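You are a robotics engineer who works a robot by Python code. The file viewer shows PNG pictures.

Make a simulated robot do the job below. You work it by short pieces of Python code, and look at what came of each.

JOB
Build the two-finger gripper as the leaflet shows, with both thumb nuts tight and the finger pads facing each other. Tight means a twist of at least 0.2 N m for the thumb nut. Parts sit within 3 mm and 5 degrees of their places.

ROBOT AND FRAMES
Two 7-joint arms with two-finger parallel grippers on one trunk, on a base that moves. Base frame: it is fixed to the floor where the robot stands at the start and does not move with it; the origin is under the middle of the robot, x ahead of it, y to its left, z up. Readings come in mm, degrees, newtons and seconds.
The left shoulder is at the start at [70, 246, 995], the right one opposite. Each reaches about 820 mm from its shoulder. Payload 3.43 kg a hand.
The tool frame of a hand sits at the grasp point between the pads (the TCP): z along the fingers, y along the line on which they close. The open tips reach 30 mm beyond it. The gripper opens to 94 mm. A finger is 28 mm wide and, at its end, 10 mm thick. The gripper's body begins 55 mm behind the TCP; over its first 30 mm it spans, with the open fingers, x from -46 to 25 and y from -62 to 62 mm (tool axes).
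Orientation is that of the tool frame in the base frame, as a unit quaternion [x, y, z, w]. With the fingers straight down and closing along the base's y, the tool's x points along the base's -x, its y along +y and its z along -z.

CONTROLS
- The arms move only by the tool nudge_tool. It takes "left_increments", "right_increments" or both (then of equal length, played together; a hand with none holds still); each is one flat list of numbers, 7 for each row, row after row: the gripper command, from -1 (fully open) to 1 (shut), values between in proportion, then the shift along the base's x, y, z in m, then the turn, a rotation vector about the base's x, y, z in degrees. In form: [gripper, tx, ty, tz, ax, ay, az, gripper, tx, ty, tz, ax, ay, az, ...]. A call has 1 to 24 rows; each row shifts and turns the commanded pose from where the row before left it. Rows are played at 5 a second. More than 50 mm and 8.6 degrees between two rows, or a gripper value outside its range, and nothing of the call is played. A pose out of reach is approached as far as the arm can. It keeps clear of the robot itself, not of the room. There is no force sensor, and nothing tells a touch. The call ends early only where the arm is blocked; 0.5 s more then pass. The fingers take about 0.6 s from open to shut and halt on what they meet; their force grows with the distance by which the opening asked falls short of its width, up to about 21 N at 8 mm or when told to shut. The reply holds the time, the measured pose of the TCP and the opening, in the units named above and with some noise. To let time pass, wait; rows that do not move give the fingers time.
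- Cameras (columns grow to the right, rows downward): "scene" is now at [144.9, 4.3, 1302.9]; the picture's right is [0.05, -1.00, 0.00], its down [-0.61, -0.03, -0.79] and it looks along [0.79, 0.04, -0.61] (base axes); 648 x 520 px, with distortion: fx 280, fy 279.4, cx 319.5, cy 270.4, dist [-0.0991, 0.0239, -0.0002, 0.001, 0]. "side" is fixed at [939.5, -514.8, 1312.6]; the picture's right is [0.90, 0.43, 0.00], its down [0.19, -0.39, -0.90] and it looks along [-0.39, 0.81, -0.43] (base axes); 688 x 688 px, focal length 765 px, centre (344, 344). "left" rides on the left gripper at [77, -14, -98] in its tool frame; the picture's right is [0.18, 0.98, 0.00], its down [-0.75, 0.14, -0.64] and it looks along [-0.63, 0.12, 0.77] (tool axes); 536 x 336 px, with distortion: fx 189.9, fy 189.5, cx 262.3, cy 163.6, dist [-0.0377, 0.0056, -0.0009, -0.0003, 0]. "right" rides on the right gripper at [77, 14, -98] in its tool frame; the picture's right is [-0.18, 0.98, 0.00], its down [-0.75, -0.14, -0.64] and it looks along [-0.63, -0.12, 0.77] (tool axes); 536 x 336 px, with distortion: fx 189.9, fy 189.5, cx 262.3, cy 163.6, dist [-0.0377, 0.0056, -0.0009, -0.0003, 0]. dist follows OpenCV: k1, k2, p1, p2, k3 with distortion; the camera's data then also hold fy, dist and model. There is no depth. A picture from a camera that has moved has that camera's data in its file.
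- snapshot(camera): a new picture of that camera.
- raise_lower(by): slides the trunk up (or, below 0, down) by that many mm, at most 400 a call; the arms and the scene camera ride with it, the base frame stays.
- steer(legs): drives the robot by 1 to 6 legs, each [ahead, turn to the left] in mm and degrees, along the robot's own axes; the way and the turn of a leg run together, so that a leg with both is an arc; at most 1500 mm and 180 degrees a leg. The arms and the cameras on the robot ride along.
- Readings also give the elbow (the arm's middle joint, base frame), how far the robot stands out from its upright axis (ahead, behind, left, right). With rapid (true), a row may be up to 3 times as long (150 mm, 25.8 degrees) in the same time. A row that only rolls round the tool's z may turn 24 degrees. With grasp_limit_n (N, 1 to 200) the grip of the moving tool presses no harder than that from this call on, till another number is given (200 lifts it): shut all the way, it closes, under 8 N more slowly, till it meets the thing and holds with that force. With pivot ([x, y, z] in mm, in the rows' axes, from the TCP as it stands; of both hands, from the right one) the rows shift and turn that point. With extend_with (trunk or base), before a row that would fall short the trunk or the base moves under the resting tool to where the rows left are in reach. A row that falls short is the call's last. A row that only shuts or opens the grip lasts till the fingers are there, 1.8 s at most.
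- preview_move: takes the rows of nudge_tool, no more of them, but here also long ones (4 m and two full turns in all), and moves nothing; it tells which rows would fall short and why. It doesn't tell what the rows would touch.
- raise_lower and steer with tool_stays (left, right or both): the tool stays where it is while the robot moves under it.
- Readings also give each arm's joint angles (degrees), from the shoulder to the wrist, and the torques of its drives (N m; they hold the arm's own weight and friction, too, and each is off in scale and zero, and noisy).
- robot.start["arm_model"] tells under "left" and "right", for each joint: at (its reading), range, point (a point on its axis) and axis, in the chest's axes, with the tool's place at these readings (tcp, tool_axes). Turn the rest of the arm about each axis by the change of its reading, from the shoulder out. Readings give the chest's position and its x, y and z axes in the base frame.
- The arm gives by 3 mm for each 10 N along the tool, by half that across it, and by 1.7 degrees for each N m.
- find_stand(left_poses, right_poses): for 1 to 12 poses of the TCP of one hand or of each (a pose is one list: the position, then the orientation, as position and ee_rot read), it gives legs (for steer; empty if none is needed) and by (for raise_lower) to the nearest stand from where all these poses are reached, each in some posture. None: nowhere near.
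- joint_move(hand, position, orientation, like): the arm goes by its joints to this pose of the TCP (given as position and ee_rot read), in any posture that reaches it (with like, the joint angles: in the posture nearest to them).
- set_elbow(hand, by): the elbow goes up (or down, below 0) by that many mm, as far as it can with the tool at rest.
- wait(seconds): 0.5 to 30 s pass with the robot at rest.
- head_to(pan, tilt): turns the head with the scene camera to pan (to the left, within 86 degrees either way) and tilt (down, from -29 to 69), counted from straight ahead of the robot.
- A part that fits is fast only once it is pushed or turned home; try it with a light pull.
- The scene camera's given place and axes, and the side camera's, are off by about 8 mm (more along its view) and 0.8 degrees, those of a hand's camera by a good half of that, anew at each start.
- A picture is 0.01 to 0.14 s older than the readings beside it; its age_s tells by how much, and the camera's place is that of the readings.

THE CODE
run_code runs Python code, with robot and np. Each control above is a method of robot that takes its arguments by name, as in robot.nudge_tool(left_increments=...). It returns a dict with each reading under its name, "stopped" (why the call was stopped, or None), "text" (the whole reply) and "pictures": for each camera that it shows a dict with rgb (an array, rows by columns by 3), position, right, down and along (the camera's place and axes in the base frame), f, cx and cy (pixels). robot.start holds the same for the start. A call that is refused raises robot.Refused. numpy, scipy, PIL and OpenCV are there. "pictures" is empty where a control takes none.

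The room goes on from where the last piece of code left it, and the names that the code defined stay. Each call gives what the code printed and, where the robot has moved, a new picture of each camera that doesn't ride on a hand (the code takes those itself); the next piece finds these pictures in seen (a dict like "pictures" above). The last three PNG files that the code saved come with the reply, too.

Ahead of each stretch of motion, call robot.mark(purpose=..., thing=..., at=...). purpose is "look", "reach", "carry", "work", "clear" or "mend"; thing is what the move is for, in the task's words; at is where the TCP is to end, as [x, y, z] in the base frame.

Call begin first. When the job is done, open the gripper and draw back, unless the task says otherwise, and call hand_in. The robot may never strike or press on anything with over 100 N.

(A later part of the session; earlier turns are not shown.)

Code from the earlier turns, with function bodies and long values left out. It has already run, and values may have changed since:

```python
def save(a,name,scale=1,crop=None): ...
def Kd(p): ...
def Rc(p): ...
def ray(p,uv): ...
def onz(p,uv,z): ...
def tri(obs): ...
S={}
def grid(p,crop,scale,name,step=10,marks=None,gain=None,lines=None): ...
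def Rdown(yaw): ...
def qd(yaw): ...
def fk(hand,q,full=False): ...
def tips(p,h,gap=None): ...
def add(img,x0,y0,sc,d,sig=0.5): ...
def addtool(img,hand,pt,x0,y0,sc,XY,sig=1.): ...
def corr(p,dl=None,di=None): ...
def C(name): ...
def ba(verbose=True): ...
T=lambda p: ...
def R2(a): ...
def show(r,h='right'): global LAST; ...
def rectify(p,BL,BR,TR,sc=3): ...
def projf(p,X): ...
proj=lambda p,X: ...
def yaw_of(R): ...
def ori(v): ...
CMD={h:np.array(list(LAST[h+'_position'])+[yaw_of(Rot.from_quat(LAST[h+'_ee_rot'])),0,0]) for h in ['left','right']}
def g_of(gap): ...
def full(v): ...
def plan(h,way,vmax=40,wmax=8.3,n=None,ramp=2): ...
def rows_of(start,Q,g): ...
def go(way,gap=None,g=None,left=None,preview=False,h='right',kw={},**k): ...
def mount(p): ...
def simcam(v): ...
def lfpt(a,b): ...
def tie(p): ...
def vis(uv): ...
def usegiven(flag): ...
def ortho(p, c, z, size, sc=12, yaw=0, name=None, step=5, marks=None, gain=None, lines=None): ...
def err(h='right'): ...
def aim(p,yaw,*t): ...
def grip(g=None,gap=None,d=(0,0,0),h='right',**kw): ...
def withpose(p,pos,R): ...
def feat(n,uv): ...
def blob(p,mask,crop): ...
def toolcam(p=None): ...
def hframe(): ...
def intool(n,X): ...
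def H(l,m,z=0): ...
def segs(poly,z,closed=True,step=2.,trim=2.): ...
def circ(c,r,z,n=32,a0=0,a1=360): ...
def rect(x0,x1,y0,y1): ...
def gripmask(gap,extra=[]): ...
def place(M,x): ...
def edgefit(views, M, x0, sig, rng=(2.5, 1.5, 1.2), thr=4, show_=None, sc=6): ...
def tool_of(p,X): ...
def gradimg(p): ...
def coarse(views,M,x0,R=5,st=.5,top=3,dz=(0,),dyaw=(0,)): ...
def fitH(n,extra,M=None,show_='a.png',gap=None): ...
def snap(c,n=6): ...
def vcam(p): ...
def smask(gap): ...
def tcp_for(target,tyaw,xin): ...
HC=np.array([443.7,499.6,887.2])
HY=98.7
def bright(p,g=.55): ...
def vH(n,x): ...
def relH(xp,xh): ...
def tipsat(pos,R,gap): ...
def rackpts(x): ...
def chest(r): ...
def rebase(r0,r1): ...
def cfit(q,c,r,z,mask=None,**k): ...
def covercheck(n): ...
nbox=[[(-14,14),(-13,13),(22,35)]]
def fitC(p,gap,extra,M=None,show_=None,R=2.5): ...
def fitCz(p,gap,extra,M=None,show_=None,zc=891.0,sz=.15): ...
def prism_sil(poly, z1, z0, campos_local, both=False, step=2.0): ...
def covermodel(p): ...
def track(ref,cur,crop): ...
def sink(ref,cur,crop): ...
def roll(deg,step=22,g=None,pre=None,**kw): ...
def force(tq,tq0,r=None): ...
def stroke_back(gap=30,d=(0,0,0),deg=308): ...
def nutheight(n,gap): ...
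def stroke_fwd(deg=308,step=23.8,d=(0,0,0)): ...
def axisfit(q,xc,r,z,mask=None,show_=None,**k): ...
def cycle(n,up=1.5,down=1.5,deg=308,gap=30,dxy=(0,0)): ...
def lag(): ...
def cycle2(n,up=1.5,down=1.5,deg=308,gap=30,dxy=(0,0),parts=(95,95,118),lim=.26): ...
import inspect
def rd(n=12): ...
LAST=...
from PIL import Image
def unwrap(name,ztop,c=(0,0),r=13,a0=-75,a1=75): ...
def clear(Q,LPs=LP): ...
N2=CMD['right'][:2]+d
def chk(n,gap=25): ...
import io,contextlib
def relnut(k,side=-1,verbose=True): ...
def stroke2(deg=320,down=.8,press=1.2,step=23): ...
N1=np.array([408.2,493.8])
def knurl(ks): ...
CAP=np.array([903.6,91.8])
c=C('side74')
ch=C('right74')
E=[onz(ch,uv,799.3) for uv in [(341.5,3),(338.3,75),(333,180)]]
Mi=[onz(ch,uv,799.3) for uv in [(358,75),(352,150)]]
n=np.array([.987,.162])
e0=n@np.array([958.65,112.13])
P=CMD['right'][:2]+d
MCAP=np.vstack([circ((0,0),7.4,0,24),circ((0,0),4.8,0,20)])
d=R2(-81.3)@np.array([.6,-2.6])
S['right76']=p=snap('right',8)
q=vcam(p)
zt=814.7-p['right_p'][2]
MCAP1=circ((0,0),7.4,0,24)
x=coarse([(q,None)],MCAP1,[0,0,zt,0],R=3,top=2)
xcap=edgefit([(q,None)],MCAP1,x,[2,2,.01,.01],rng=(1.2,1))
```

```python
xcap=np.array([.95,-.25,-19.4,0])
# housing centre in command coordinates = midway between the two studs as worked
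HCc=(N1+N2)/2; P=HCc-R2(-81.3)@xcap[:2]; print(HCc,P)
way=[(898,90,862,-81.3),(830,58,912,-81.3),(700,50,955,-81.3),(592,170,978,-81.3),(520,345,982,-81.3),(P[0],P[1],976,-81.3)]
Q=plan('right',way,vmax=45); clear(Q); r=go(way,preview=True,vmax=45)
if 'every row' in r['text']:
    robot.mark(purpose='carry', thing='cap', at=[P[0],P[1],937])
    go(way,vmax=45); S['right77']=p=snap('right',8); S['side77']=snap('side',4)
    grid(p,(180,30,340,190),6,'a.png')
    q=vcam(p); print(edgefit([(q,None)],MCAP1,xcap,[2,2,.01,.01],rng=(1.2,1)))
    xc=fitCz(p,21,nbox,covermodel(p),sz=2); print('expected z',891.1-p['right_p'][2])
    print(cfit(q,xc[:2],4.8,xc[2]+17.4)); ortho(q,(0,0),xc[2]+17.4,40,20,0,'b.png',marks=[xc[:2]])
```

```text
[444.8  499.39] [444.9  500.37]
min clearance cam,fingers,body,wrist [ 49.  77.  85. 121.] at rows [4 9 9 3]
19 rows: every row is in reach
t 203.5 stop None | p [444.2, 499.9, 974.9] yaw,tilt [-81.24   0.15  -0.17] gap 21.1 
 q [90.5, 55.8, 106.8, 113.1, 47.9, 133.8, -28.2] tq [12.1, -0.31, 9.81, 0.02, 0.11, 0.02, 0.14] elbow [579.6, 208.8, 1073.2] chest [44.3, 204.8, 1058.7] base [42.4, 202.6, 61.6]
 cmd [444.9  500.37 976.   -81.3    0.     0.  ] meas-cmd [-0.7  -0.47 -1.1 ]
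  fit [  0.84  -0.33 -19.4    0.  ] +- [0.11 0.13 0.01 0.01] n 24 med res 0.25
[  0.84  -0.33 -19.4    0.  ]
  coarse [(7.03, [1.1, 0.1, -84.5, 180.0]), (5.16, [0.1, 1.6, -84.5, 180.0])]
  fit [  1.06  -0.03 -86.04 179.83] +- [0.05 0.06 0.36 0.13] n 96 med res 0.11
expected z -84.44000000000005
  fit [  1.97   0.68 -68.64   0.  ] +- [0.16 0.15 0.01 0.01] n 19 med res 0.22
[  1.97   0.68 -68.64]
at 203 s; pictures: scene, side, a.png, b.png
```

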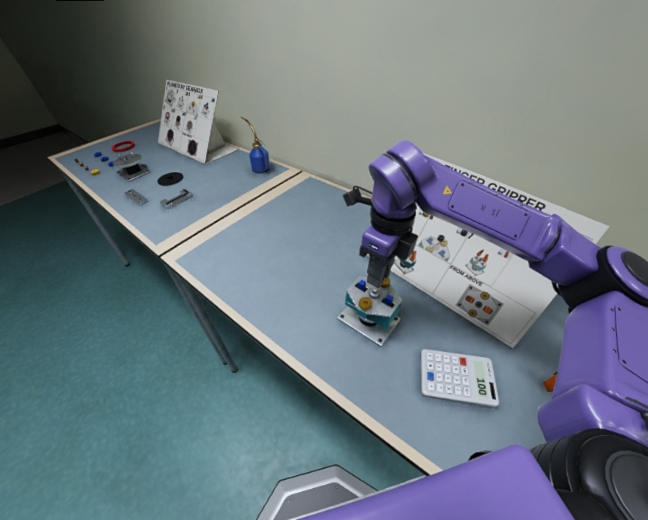

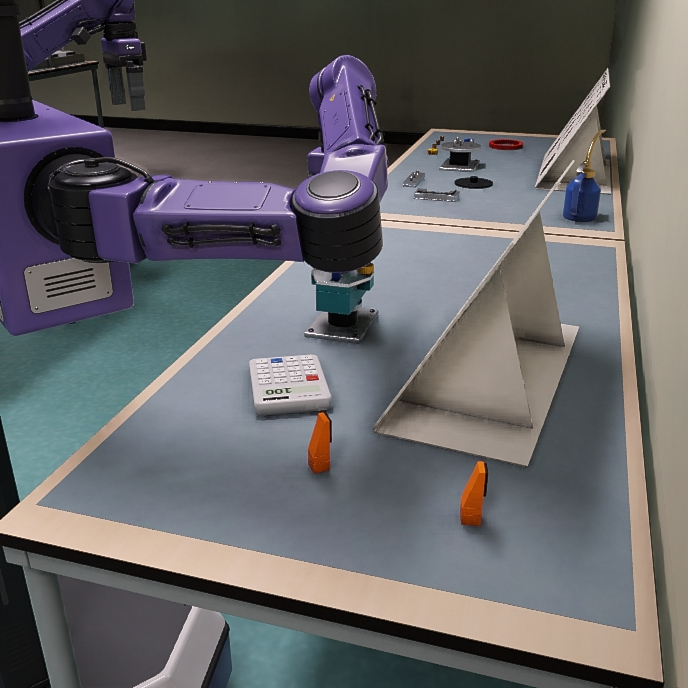

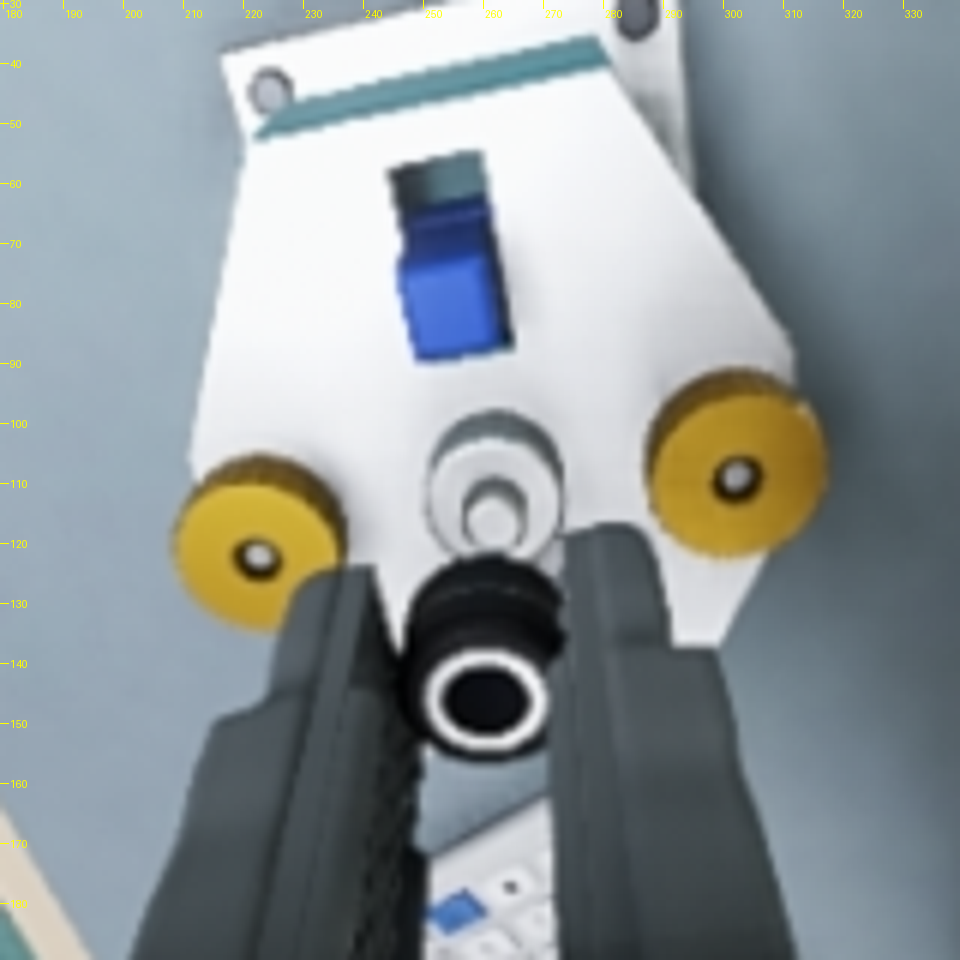

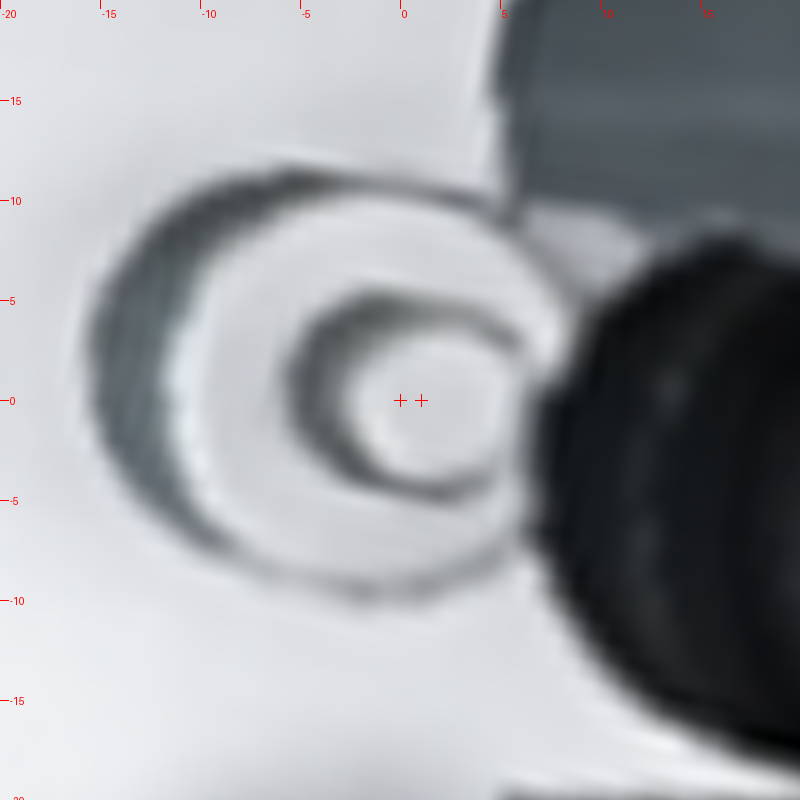

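```python
def nutsmodel(): return np.vstack([circ((0,s*37),r,14.6,24) for s in (1,-1) for r in (12.8,)])
def fitN(k,gap,sz=2,box=nbox):
    p=S[k]; q=vcam(p); psi=yaw_of(p['right_R'])
    x0=np.r_[R2(-psi)@(HC[:2]-p['right_p'][:2]),891.1-p['right_p'][2],HY-psi]; v=[(q,gripmask(gap,box))]; M=nutsmodel()
    x=coarse(v,M,x0,R=2.5,top=2); x=edgefit(v,M,x,[2,2,sz,1],rng=(1.5,1.2)); print(k,'nuts: centre',x,'expected z',x0[2].round(2)); return x
fitN('right77',21)
d=R2(-81.3)@np.array([.2,.2]); P=CMD['right'][:2]+d
go([(P[0],P[1],947.5,-81.3)],vmax=16)
T0b=np.array(LAST['right_joint torques'])
S['right78']=p=snap('right',8); grid(p,(180,30,340,190),6,'a.png'); q=vcam(p)
print(edgefit([(q,None)],MCAP1,xcap,[2,2,.01,.01],rng=(1.2,1)))
fitN('right78',21); xc=fitCz(p,21,nbox,covermodel(p),sz=2); xc=fitCz(p,21,nbox,covermodel(p),sz=.1)
ortho(q,(0,0),902.3-p['right_p'][2],40,20,0,'b.png',marks=[xc[:2]],lines=[[xc[:2]+11*np.array([np.cos(a),np.sin(a)]) for a in np.linspace(0,6.3,40)]])
```

```text
coarse [(5.87, [2.1, -0.4, -84.4, 180.0]), (5.66, [-1.4, -0.9, -84.4, 180.0])]
  fit [  0.83  -0.21 -82.   180.  ] +- [0.22 0.12 0.42 0.16] n 29 med res 0.13
right77 nuts: centre [  0.83  -0.21 -82.   180.  ] expected z -84.44
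t 204.5 stop None | p [444.5, 501.1, 946.9] yaw,tilt [-81.08   0.4   -0.11] gap 21.1 
 q [86.7, 56.7, 106.5, 114.3, 47.6, 129.6, -25.9] tq [12.01, -0.05, 9.99, 0.28, 0.03, 0.05, 0.15] elbow [581.1, 205.3, 1056.0] chest [44.2, 205.0, 1058.7] base [42.4, 202.6, 61.6]
 cmd [445.13 500.2  947.5  -81.3    0.     0.  ] meas-cmd [-0.63  0.9  -0.6 ]
  fit [  0.84  -0.32 -19.4    0.  ] +- [0.12 0.13 0.01 0.01] n 24 med res 0.29
[  0.84  -0.32 -19.4    0.  ]
  coarse [(5.49, [2.1, -1.7, -56.0, 179.9]), (4.75, [1.1, -0.2, -56.0, 179.9])]
  fit [  1.57  -1.69 -55.04 179.45] +- [0.18 0.11 0.29 0.17] n 25 med res 0.13
right78 nuts: centre [  1.57  -1.69 -55.04 179.45] expected z -56.04
  coarse [(6.53, [1.6, -0.7, -56.1, 179.9]), (4.81, [0.6, -2.2, -56.1, 179.9])]
  fit [  1.92  -1.14 -57.95 179.64] +- [0.05 0.06 0.31 0.13] n 94 med res 0.18
  coarse [(6.53, [1.6, -0.7, -56.1, 179.9]), (4.81, [0.6, -2.2, -56.1, 179.9])]
  fit [  1.86  -1.05 -57.19 179.63] +- [0.05 0.06 0.28 0.13] n 94 med res 0.21
at 204 s; pictures: scene, side, a.png, b.png
```

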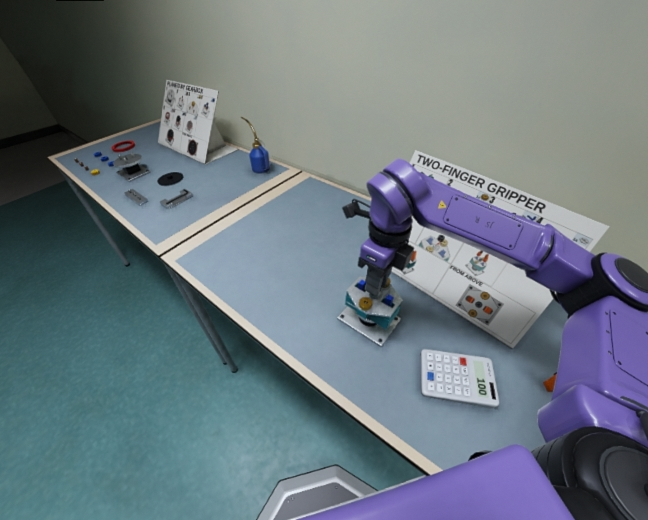

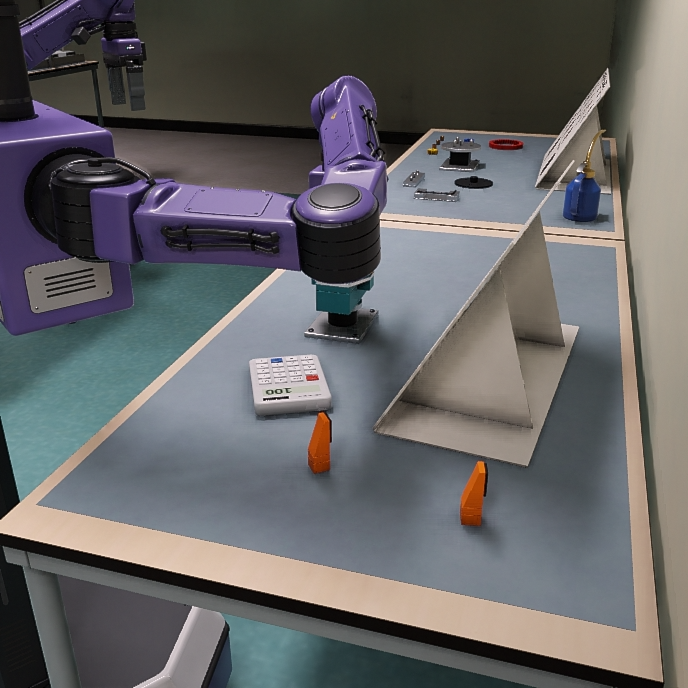

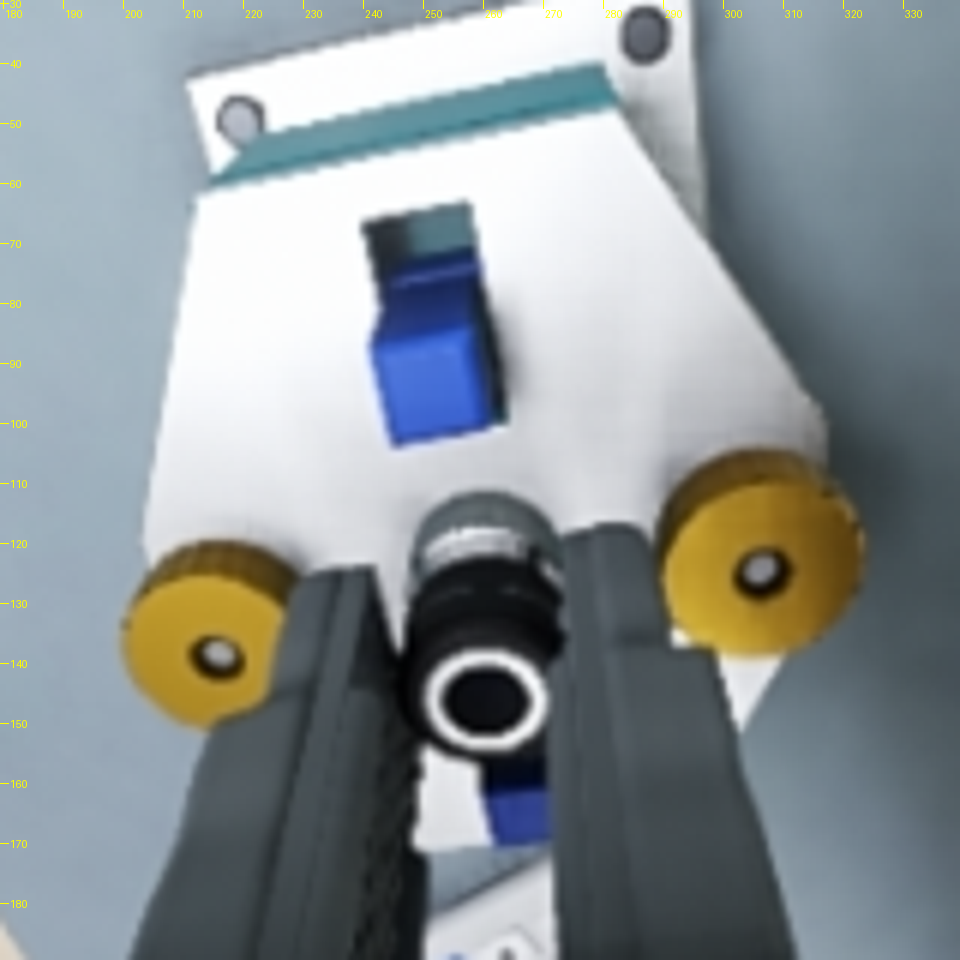

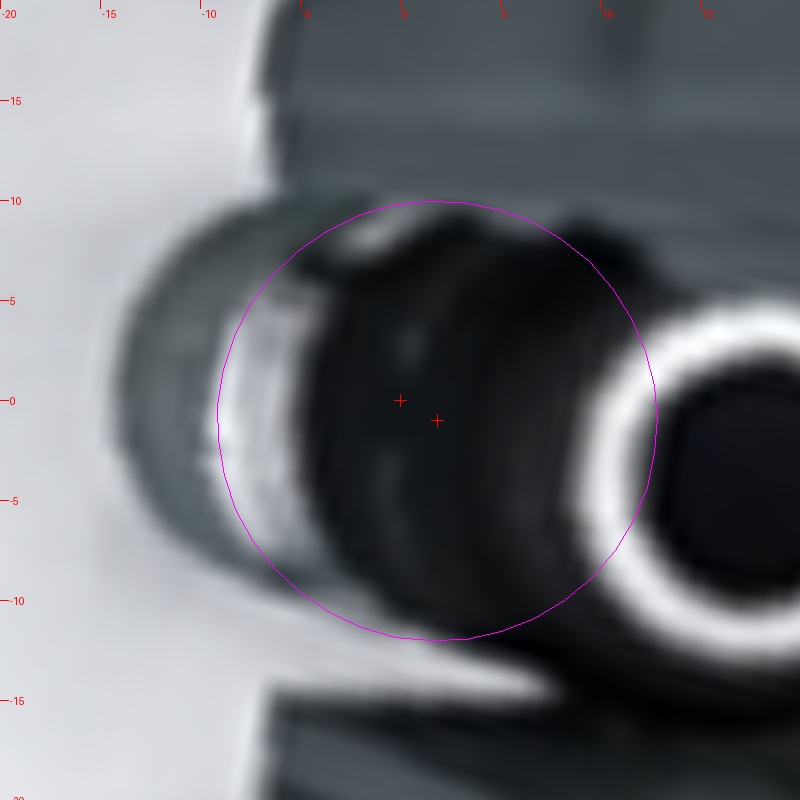

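```python
d=R2(-81.3)@np.array([.7,-.9]); P=CMD['right'][:2]+d
def chkcap(n):
    S[f'right{n}']=p=snap('right',8); grid(p,(200,70,330,190),7,'a.png'); q=vcam(p)
    with contextlib.redirect_stdout(io.StringIO()):
        a=edgefit([(q,None)],MCAP1,coarse([(q,None)],MCAP1,xcap,R=3,top=1),[2,2,.01,.01],rng=(1.2,1)); xn_=fitN(f'right{n}',21); xc=fitCz(p,21,nbox,covermodel(p),sz=2)
    print('cap',a.round(2),'nuts',xn_.round(2),'cover',xc.round(2),'exp z',round(891.1-CMD['right'][2]+.3,2),'F',force(LAST['right_joint torques'],T0b)); return a,xn_,xc
go([(P[0],P[1],945,-81.3),(P[0],P[1],940,-81.3)],vmax=4); chkcap(79)
```

```text
t 205.4 stop None | p [444.0, 500.2, 938.9] yaw,tilt [-81.24   0.34   0.14] gap 21.1 
 q [85.6, 56.9, 106.4, 114.8, 47.5, 128.5, -25.0] tq [11.72, 0.7, 9.86, 0.79, -0.02, 0.03, 0.03] elbow [580.6, 200.9, 1056.0] chest [44.3, 205.1, 1058.7] base [42.4, 202.6, 61.6]
 cmd [444.35 499.37 940.   -81.3    0.     0.  ] meas-cmd [-0.35  0.83 -1.1 ]
cap [  0.84  -0.32 -19.4    0.  ] nuts [  1.23  -0.71 -47.23 179.83] cover [  1.48  -0.29 -49.41 179.69] exp z -48.6 F [ 0.18 -0.03 -0.66]
at 205 s; pictures: scene, side, a.png
```

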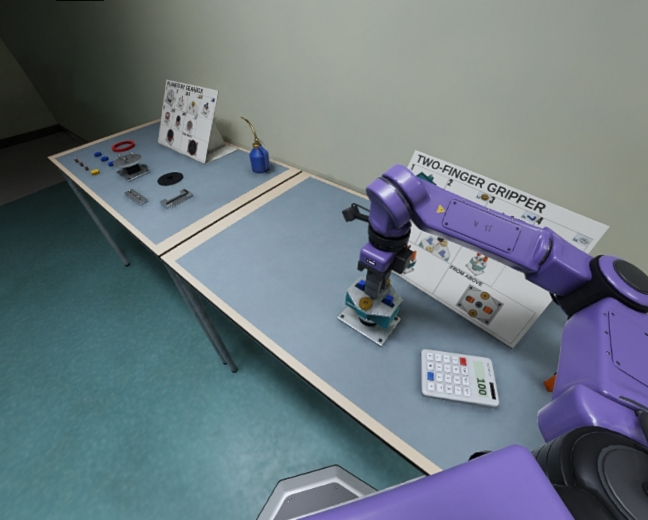

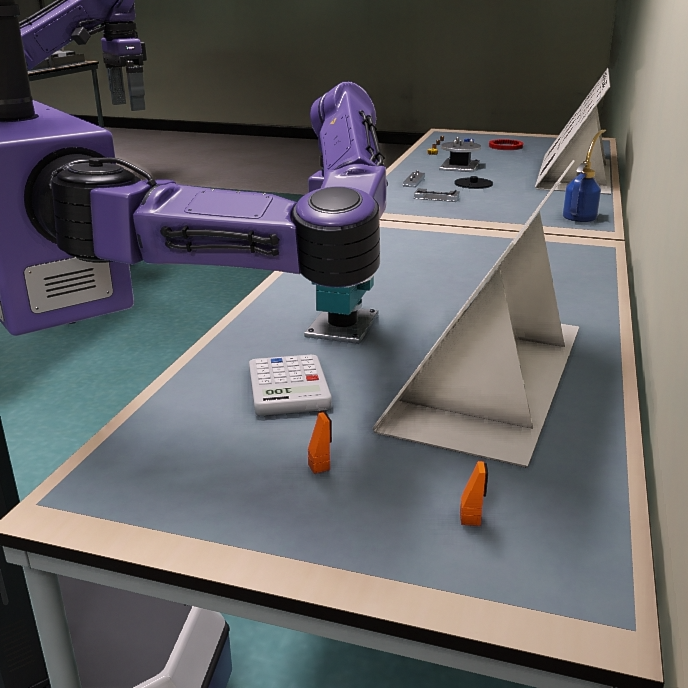

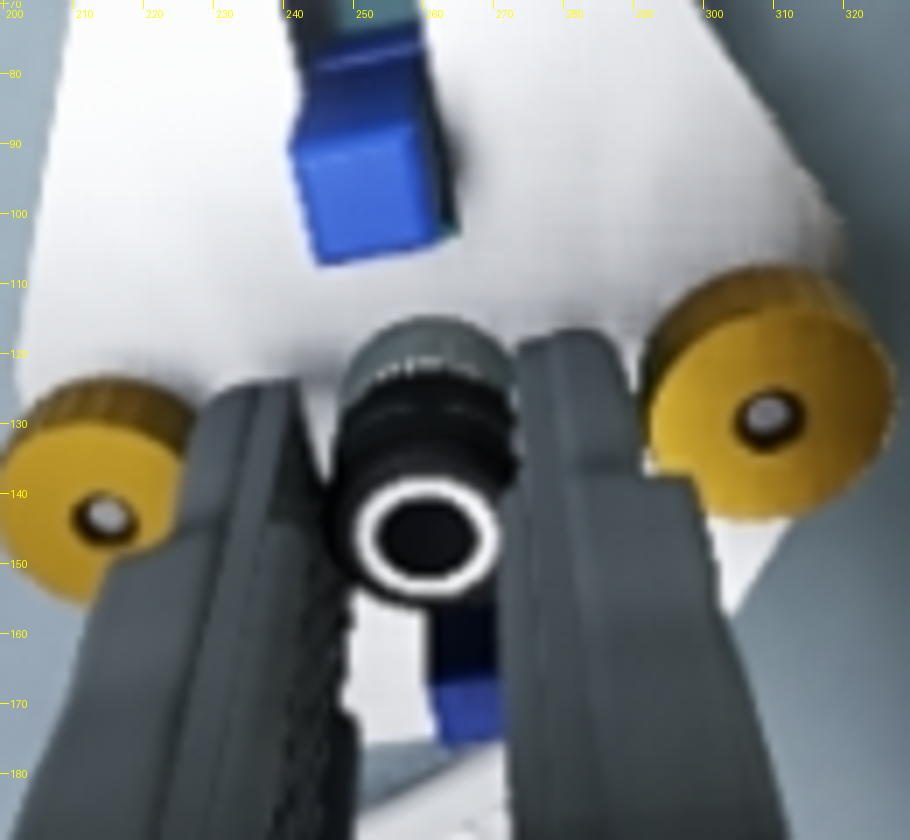

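```python
robot.mark(purpose='work', thing='cap', at=[P[0],P[1],932])
go([(P[0],P[1],932,-81.3)],vmax=4); chkcap(80)
```

```text
t 206.3 stop None | p [444.1, 499.9, 939.9] yaw,tilt [-81.24   0.19   0.31] gap 21.2 
 q [85.4, 57.0, 106.4, 114.9, 47.5, 127.9, -24.8] tq [6.7, -1.18, 4.81, 1.02, 0.11, 0.01, 0.14] elbow [580.7, 201.8, 1054.2] chest [44.6, 202.5, 1059.8] base [42.4, 202.6, 61.6]
 cmd [444.35 499.37 932.   -81.3    0.     0.  ] meas-cmd [-0.25  0.53  7.9 ]
cap [  0.86  -0.3  -19.4   -0.  ] nuts [  1.06  -0.78 -46.16 179.79] cover [  1.42  -0.41 -49.08 179.69] exp z -40.6 F [ -1.03   0.7  -14.76]
at 206 s; pictures: scene, side, a.png
```

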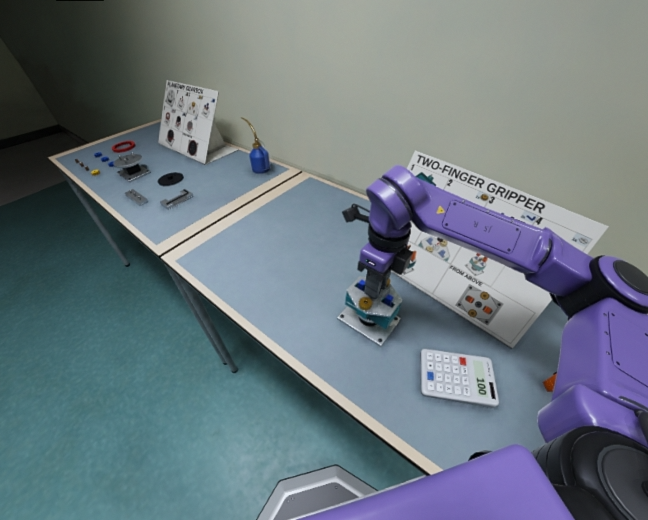

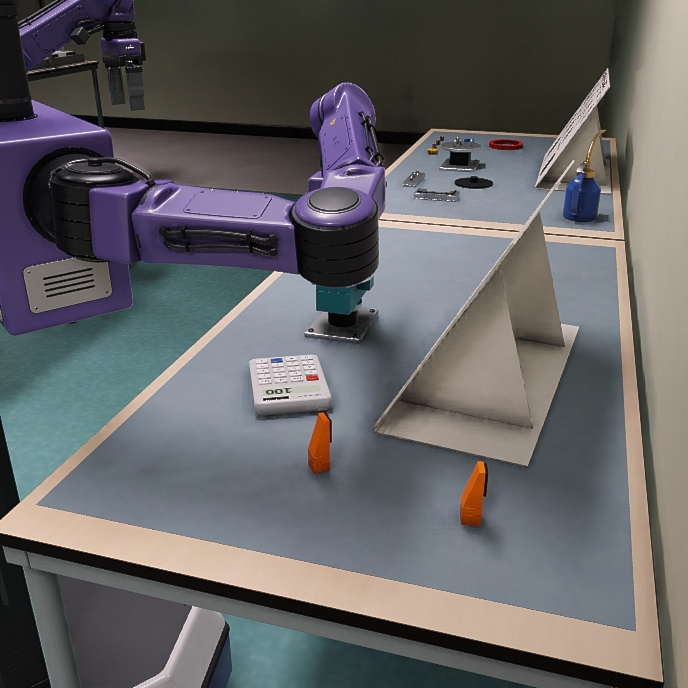

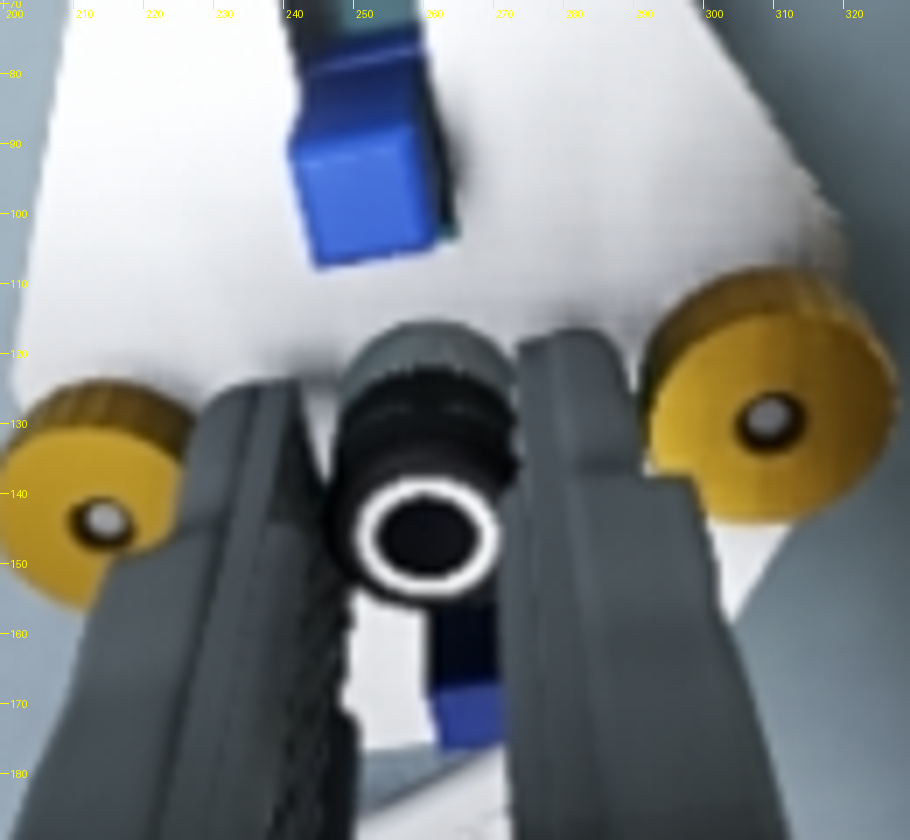

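```python
go([(P[0],P[1],941.5,-81.3)],vmax=6); chkcap(81)
```

```text
t 207.1 stop None | p [444.2, 500.0, 939.8] yaw,tilt [-81.08   0.32  -0.03] gap 21.1 
 q [85.7, 57.1, 106.3, 115.0, 47.8, 128.1, -24.9] tq [14.74, 1.1, 11.81, -0.54, -0.17, 0.22, 0.02] elbow [580.7, 201.8, 1054.2] chest [45.3, 204.6, 1058.7] base [42.4, 202.6, 61.7]
 cmd [444.35 499.37 941.5  -81.3    0.     0.  ] meas-cmd [-0.15  0.63 -1.7 ]
cap [  0.87  -0.3  -19.4    0.  ] nuts [ -1.68  -1.32 -50.14 180.62] cover [  1.43  -0.47 -49.29 179.66] exp z -50.1 F [ 2.19 -1.63  6.84]
at 207 s; pictures: scene, side, a.png
```

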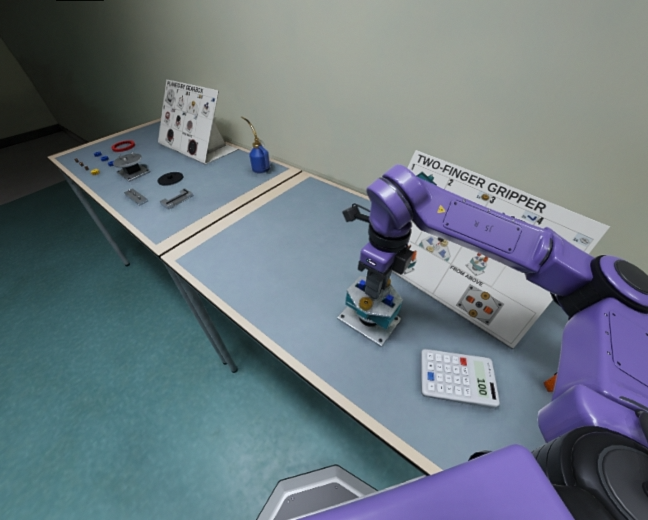

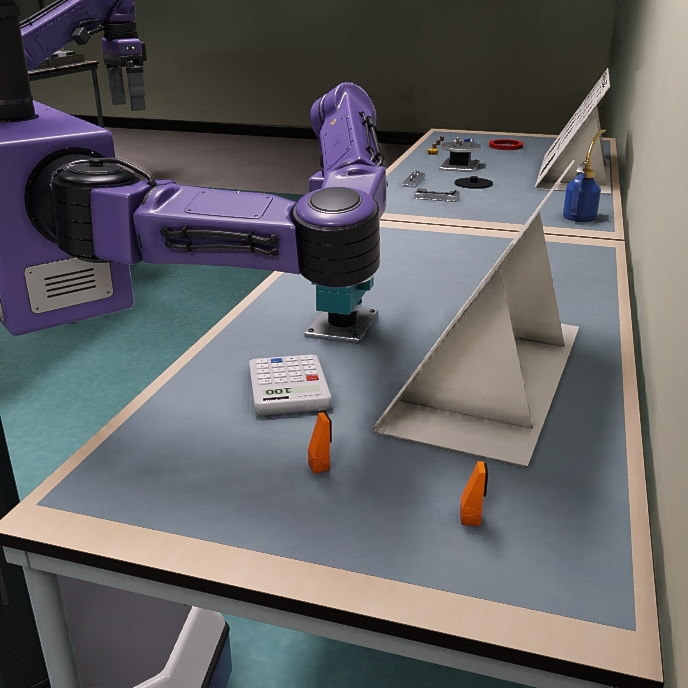

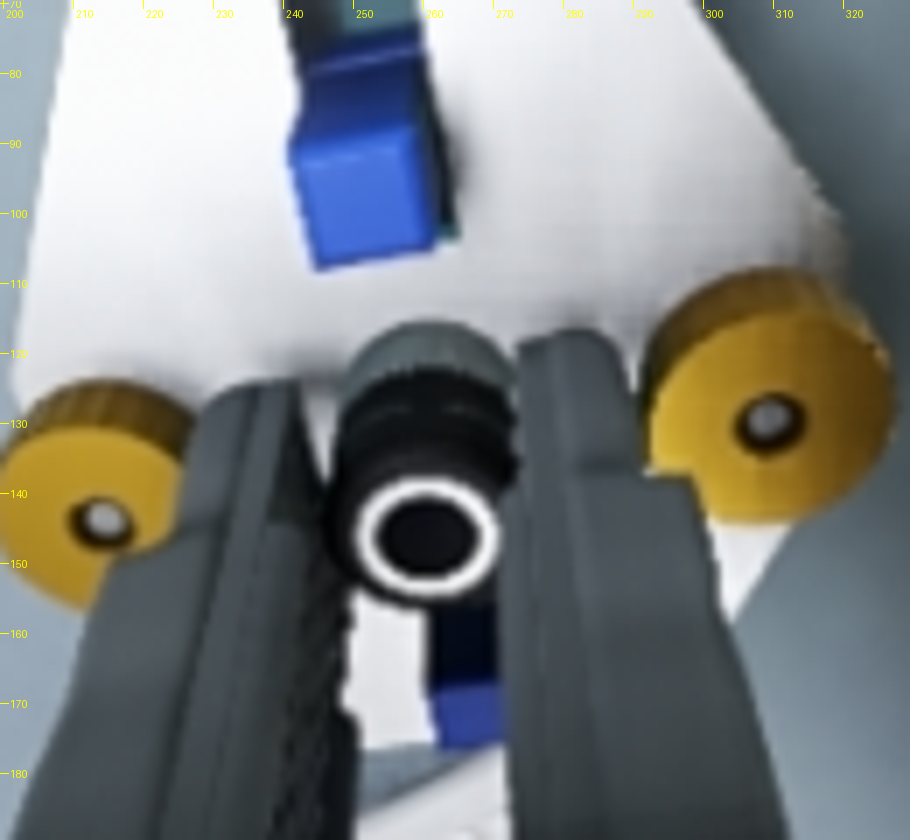

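```python
S['side81']=snap('side',12); S['scene81']=snap('scene',8)
grid(S['side81'],(295,400,345,485),11,'a.png',5); grid(S['side81'],(450,450,500,535),11,'b.png',5)
A=Image.open('a.png');B=Image.open('b.png'); I=Image.new('RGB',(A.width*2,A.height)); I.paste(A,(0,0)); I.paste(B,(A.width,0)); I.save('a.png')
grid(S['right74'],(35,65,150,150),9,'b.png',10)
ks=[]
for k,p in S.items():
    if p.get('cam')=='right' or p.get('cam')=='left':
        for nm,X in [('f1',[592,130,835]),('f2',[778,117,835])]:
            try:
                cc=C(k); uv=proj(cc,[X])[0]; dz=(np.array(X)-cc['position'])@cc['along']
                if dz>50 and 15<uv[0]<520 and 15<uv[1]<200: ks.append((k,nm,uv.round().tolist(),int(np.linalg.norm(np.array(X)-cc['position']))))
            except Exception as e: pass
print([x for x in ks if x[3]<420])
```

```text
[('left0', 'f1', [194.0, 120.0], 353), ('right0', 'f1', [477.0, 147.0], 411), ('right2', 'f1', [124.0, 75.0], 353), ('right3', 'f1', [230.0, 145.0], 358), ('right16', 'f1', [511.0, 57.0], 256), ('right16', 'f2', [276.0, 56.0], 167), ('right17', 'f2', [287.0, 61.0], 102), ('right18', 'f2', [283.0, 62.0], 103), ('right74', 'f2', [88.0, 107.0], 182), ('right75', 'f2', [43.0, 135.0], 169), ('right76', 'f2', [47.0, 132.0], 166)]
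at 207 s; pictures: a.png, b.png
```

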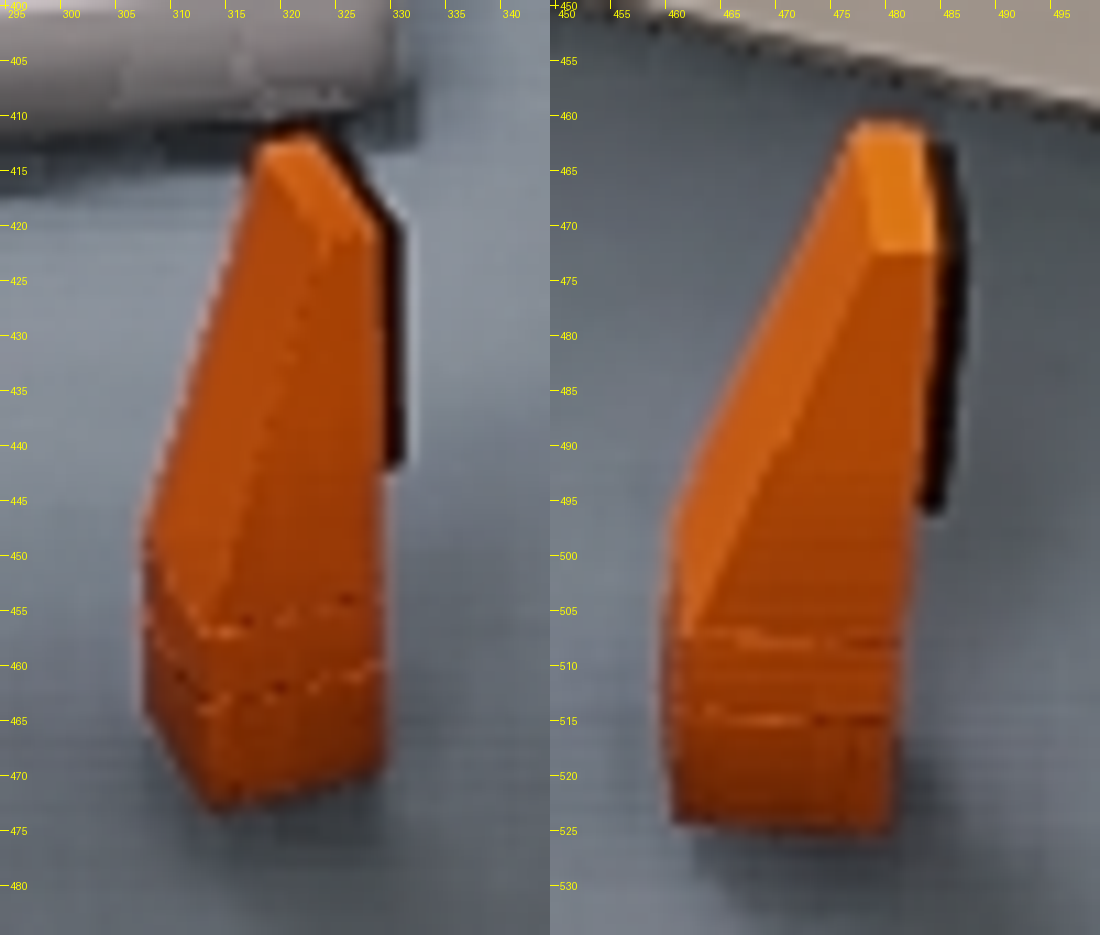

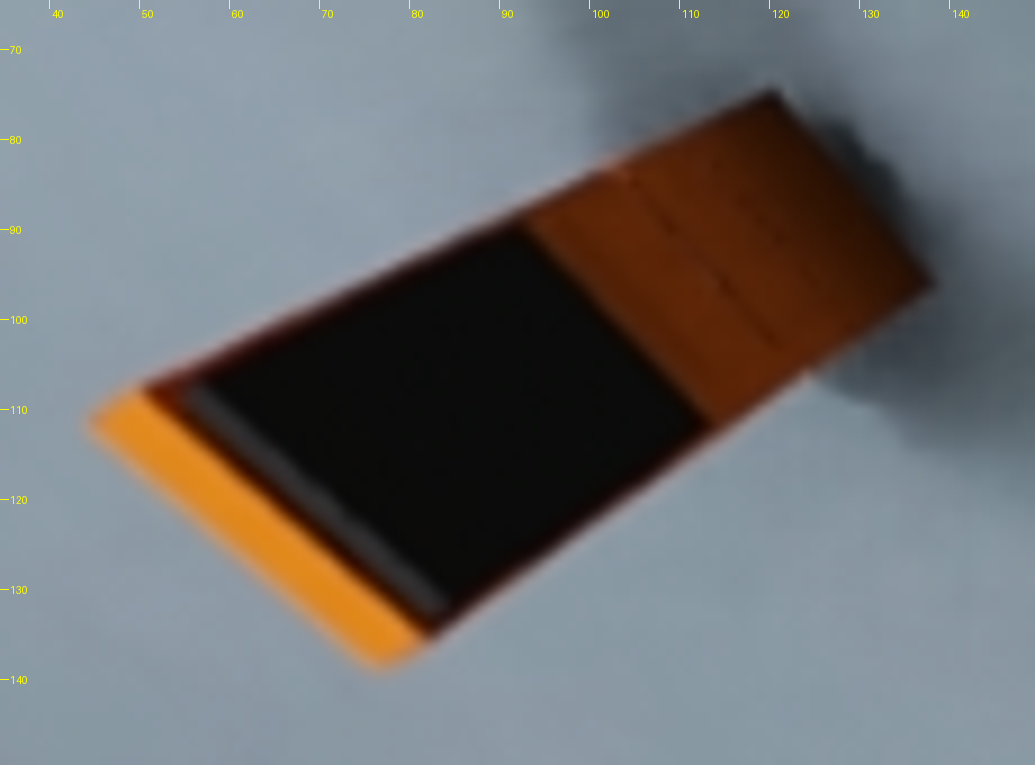

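```python
from scipy.optimize import least_squares
def fpts(s):
    dp,w,hb,ht,tt=s; b,f=-dp/2,dp/2; r,l=-w/2,w/2
    return dict(BR0=(b,r,0),FR0=(f,r,0),BL0=(b,l,0),FL0=(f,l,0),BR1=(b,r,hb),BL1=(b,l,hb),BR2=(f-tt,r,ht),BL2=(f-tt,l,ht),FR2=(f,r,ht),FL2=(f,l,ht))
obs=[('side81',1,dict(BR0=(460.7,524.5),FR0=(480,525.3),BR1=(461.5,507.3),BL1=(460.5,496),BR2=(478.8,472.3),FR2=(484.3,472.3),BL2=(477,461),FL2=(483,461))),
('side81',0,dict(BR0=(314,473.5),FR0=(329.5,469.5),BL0=(307.6,464),BR1=(314,457),BL1=(307.6,447.5),BR2=(324,422.3),FR2=(328.7,421),BL2=(318,413),FL2=(322.7,411.8))),
('right74',1,dict(FL0=(120.3,74.2),FR0=(138.5,96),FL2=(49.7,107.5),FR2=(82,136),BL2=(44,111.3),BR2=(77,139.3)))]
cams={k:C(k) for k,_,_ in obs}
def res(x):
    P_=fpts(x[:5]); out=[]
    for k,i,o in obs:
        c_=x[5+3*i:8+3*i]; off=x[11:14] if k=='right74' else np.zeros(3)
        X=np.array([np.r_[c_[:2]+R2(c_[2])@np.array(P_[n][:2]),799.3+P_[n][2]]+off for n in o]); out+=list((proj(cams[k],X)-np.array(list(o.values()))).ravel())
    return np.r_[out,x[11:14]/3]
s=least_squares(res,[21,21,22,71,6,592,130,35,778,117,20,0,0,0]); print(s.x.round(2),np.abs(s.fun).max().round(2),s.fun.std().round(2))
FS=s.x[:5]; F1=s.x[5:8]; F2=s.x[8:11]
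grid(S['right17'],(220,0,360,130),7,'a.png',10); grid(S['right16'],(220,0,340,110),8,'b.png',10)
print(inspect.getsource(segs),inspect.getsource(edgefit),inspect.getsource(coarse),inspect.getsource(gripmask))
```

```text
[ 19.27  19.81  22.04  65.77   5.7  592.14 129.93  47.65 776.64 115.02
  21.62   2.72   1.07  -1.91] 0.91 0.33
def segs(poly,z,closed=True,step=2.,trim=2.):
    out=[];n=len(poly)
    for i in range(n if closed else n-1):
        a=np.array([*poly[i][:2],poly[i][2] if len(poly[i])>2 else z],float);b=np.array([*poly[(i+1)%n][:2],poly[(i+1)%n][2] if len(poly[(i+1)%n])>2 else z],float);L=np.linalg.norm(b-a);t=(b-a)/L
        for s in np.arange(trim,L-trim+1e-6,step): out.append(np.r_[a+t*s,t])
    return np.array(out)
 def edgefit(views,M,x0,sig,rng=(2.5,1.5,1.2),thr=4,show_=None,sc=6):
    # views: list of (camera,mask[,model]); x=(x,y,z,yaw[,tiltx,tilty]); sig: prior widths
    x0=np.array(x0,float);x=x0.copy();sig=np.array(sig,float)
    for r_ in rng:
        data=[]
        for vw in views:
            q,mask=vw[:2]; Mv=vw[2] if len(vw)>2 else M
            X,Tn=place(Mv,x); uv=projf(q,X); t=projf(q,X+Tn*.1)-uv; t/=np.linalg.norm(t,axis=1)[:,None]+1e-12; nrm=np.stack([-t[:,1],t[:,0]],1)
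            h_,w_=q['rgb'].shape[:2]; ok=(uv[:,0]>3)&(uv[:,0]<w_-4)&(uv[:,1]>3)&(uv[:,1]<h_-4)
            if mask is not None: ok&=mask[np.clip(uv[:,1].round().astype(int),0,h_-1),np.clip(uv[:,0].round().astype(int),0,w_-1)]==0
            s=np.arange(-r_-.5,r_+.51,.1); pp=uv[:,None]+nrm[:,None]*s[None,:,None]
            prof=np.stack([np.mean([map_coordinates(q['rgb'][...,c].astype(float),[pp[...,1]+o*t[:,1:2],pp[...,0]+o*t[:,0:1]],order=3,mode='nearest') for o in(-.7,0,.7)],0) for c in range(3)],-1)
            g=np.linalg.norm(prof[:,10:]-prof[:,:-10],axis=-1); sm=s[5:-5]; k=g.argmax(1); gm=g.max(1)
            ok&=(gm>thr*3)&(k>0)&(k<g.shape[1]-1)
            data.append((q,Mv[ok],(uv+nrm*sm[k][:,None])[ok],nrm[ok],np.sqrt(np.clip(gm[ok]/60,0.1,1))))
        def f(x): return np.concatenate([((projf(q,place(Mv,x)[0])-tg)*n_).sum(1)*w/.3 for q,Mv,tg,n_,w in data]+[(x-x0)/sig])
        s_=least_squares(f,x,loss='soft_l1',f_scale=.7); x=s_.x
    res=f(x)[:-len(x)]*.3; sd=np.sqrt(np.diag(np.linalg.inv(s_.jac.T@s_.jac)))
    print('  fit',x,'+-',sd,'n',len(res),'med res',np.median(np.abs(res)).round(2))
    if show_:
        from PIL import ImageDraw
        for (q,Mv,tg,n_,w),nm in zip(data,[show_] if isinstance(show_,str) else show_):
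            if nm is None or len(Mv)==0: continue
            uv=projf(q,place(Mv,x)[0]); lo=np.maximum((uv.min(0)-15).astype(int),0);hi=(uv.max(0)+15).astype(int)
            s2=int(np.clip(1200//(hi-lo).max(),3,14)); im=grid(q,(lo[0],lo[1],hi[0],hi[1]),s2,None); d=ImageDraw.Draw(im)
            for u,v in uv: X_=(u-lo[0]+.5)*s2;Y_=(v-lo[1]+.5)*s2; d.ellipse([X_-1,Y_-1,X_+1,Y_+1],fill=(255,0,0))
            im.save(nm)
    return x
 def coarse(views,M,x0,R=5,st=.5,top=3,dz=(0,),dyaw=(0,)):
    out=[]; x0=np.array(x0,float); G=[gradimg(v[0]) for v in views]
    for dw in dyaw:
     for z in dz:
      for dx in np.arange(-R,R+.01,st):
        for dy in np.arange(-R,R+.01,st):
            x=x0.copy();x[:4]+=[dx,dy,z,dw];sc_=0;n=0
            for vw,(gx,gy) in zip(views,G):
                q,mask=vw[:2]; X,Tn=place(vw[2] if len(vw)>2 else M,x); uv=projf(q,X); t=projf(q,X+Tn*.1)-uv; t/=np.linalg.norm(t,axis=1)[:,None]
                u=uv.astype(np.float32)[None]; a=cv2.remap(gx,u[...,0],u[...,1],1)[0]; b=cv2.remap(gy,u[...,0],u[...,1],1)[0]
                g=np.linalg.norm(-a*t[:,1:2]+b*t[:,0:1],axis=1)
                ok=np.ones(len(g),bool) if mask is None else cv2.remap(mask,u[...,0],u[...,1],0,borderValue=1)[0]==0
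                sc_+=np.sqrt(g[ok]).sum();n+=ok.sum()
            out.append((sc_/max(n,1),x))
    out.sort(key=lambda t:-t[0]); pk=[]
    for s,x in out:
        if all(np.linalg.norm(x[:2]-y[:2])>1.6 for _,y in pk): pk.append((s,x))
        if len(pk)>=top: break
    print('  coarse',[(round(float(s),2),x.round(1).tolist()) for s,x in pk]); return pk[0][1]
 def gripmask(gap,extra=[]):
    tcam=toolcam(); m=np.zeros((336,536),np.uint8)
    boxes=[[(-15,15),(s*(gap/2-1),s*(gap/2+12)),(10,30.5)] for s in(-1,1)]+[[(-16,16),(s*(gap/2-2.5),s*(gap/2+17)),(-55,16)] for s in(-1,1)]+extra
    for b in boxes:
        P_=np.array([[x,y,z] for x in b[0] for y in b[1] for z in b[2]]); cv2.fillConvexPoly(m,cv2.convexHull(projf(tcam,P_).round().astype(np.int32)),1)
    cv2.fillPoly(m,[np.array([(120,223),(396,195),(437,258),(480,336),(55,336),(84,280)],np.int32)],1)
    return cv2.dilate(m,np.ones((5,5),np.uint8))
at 207 s; pictures: a.png, b.png
```

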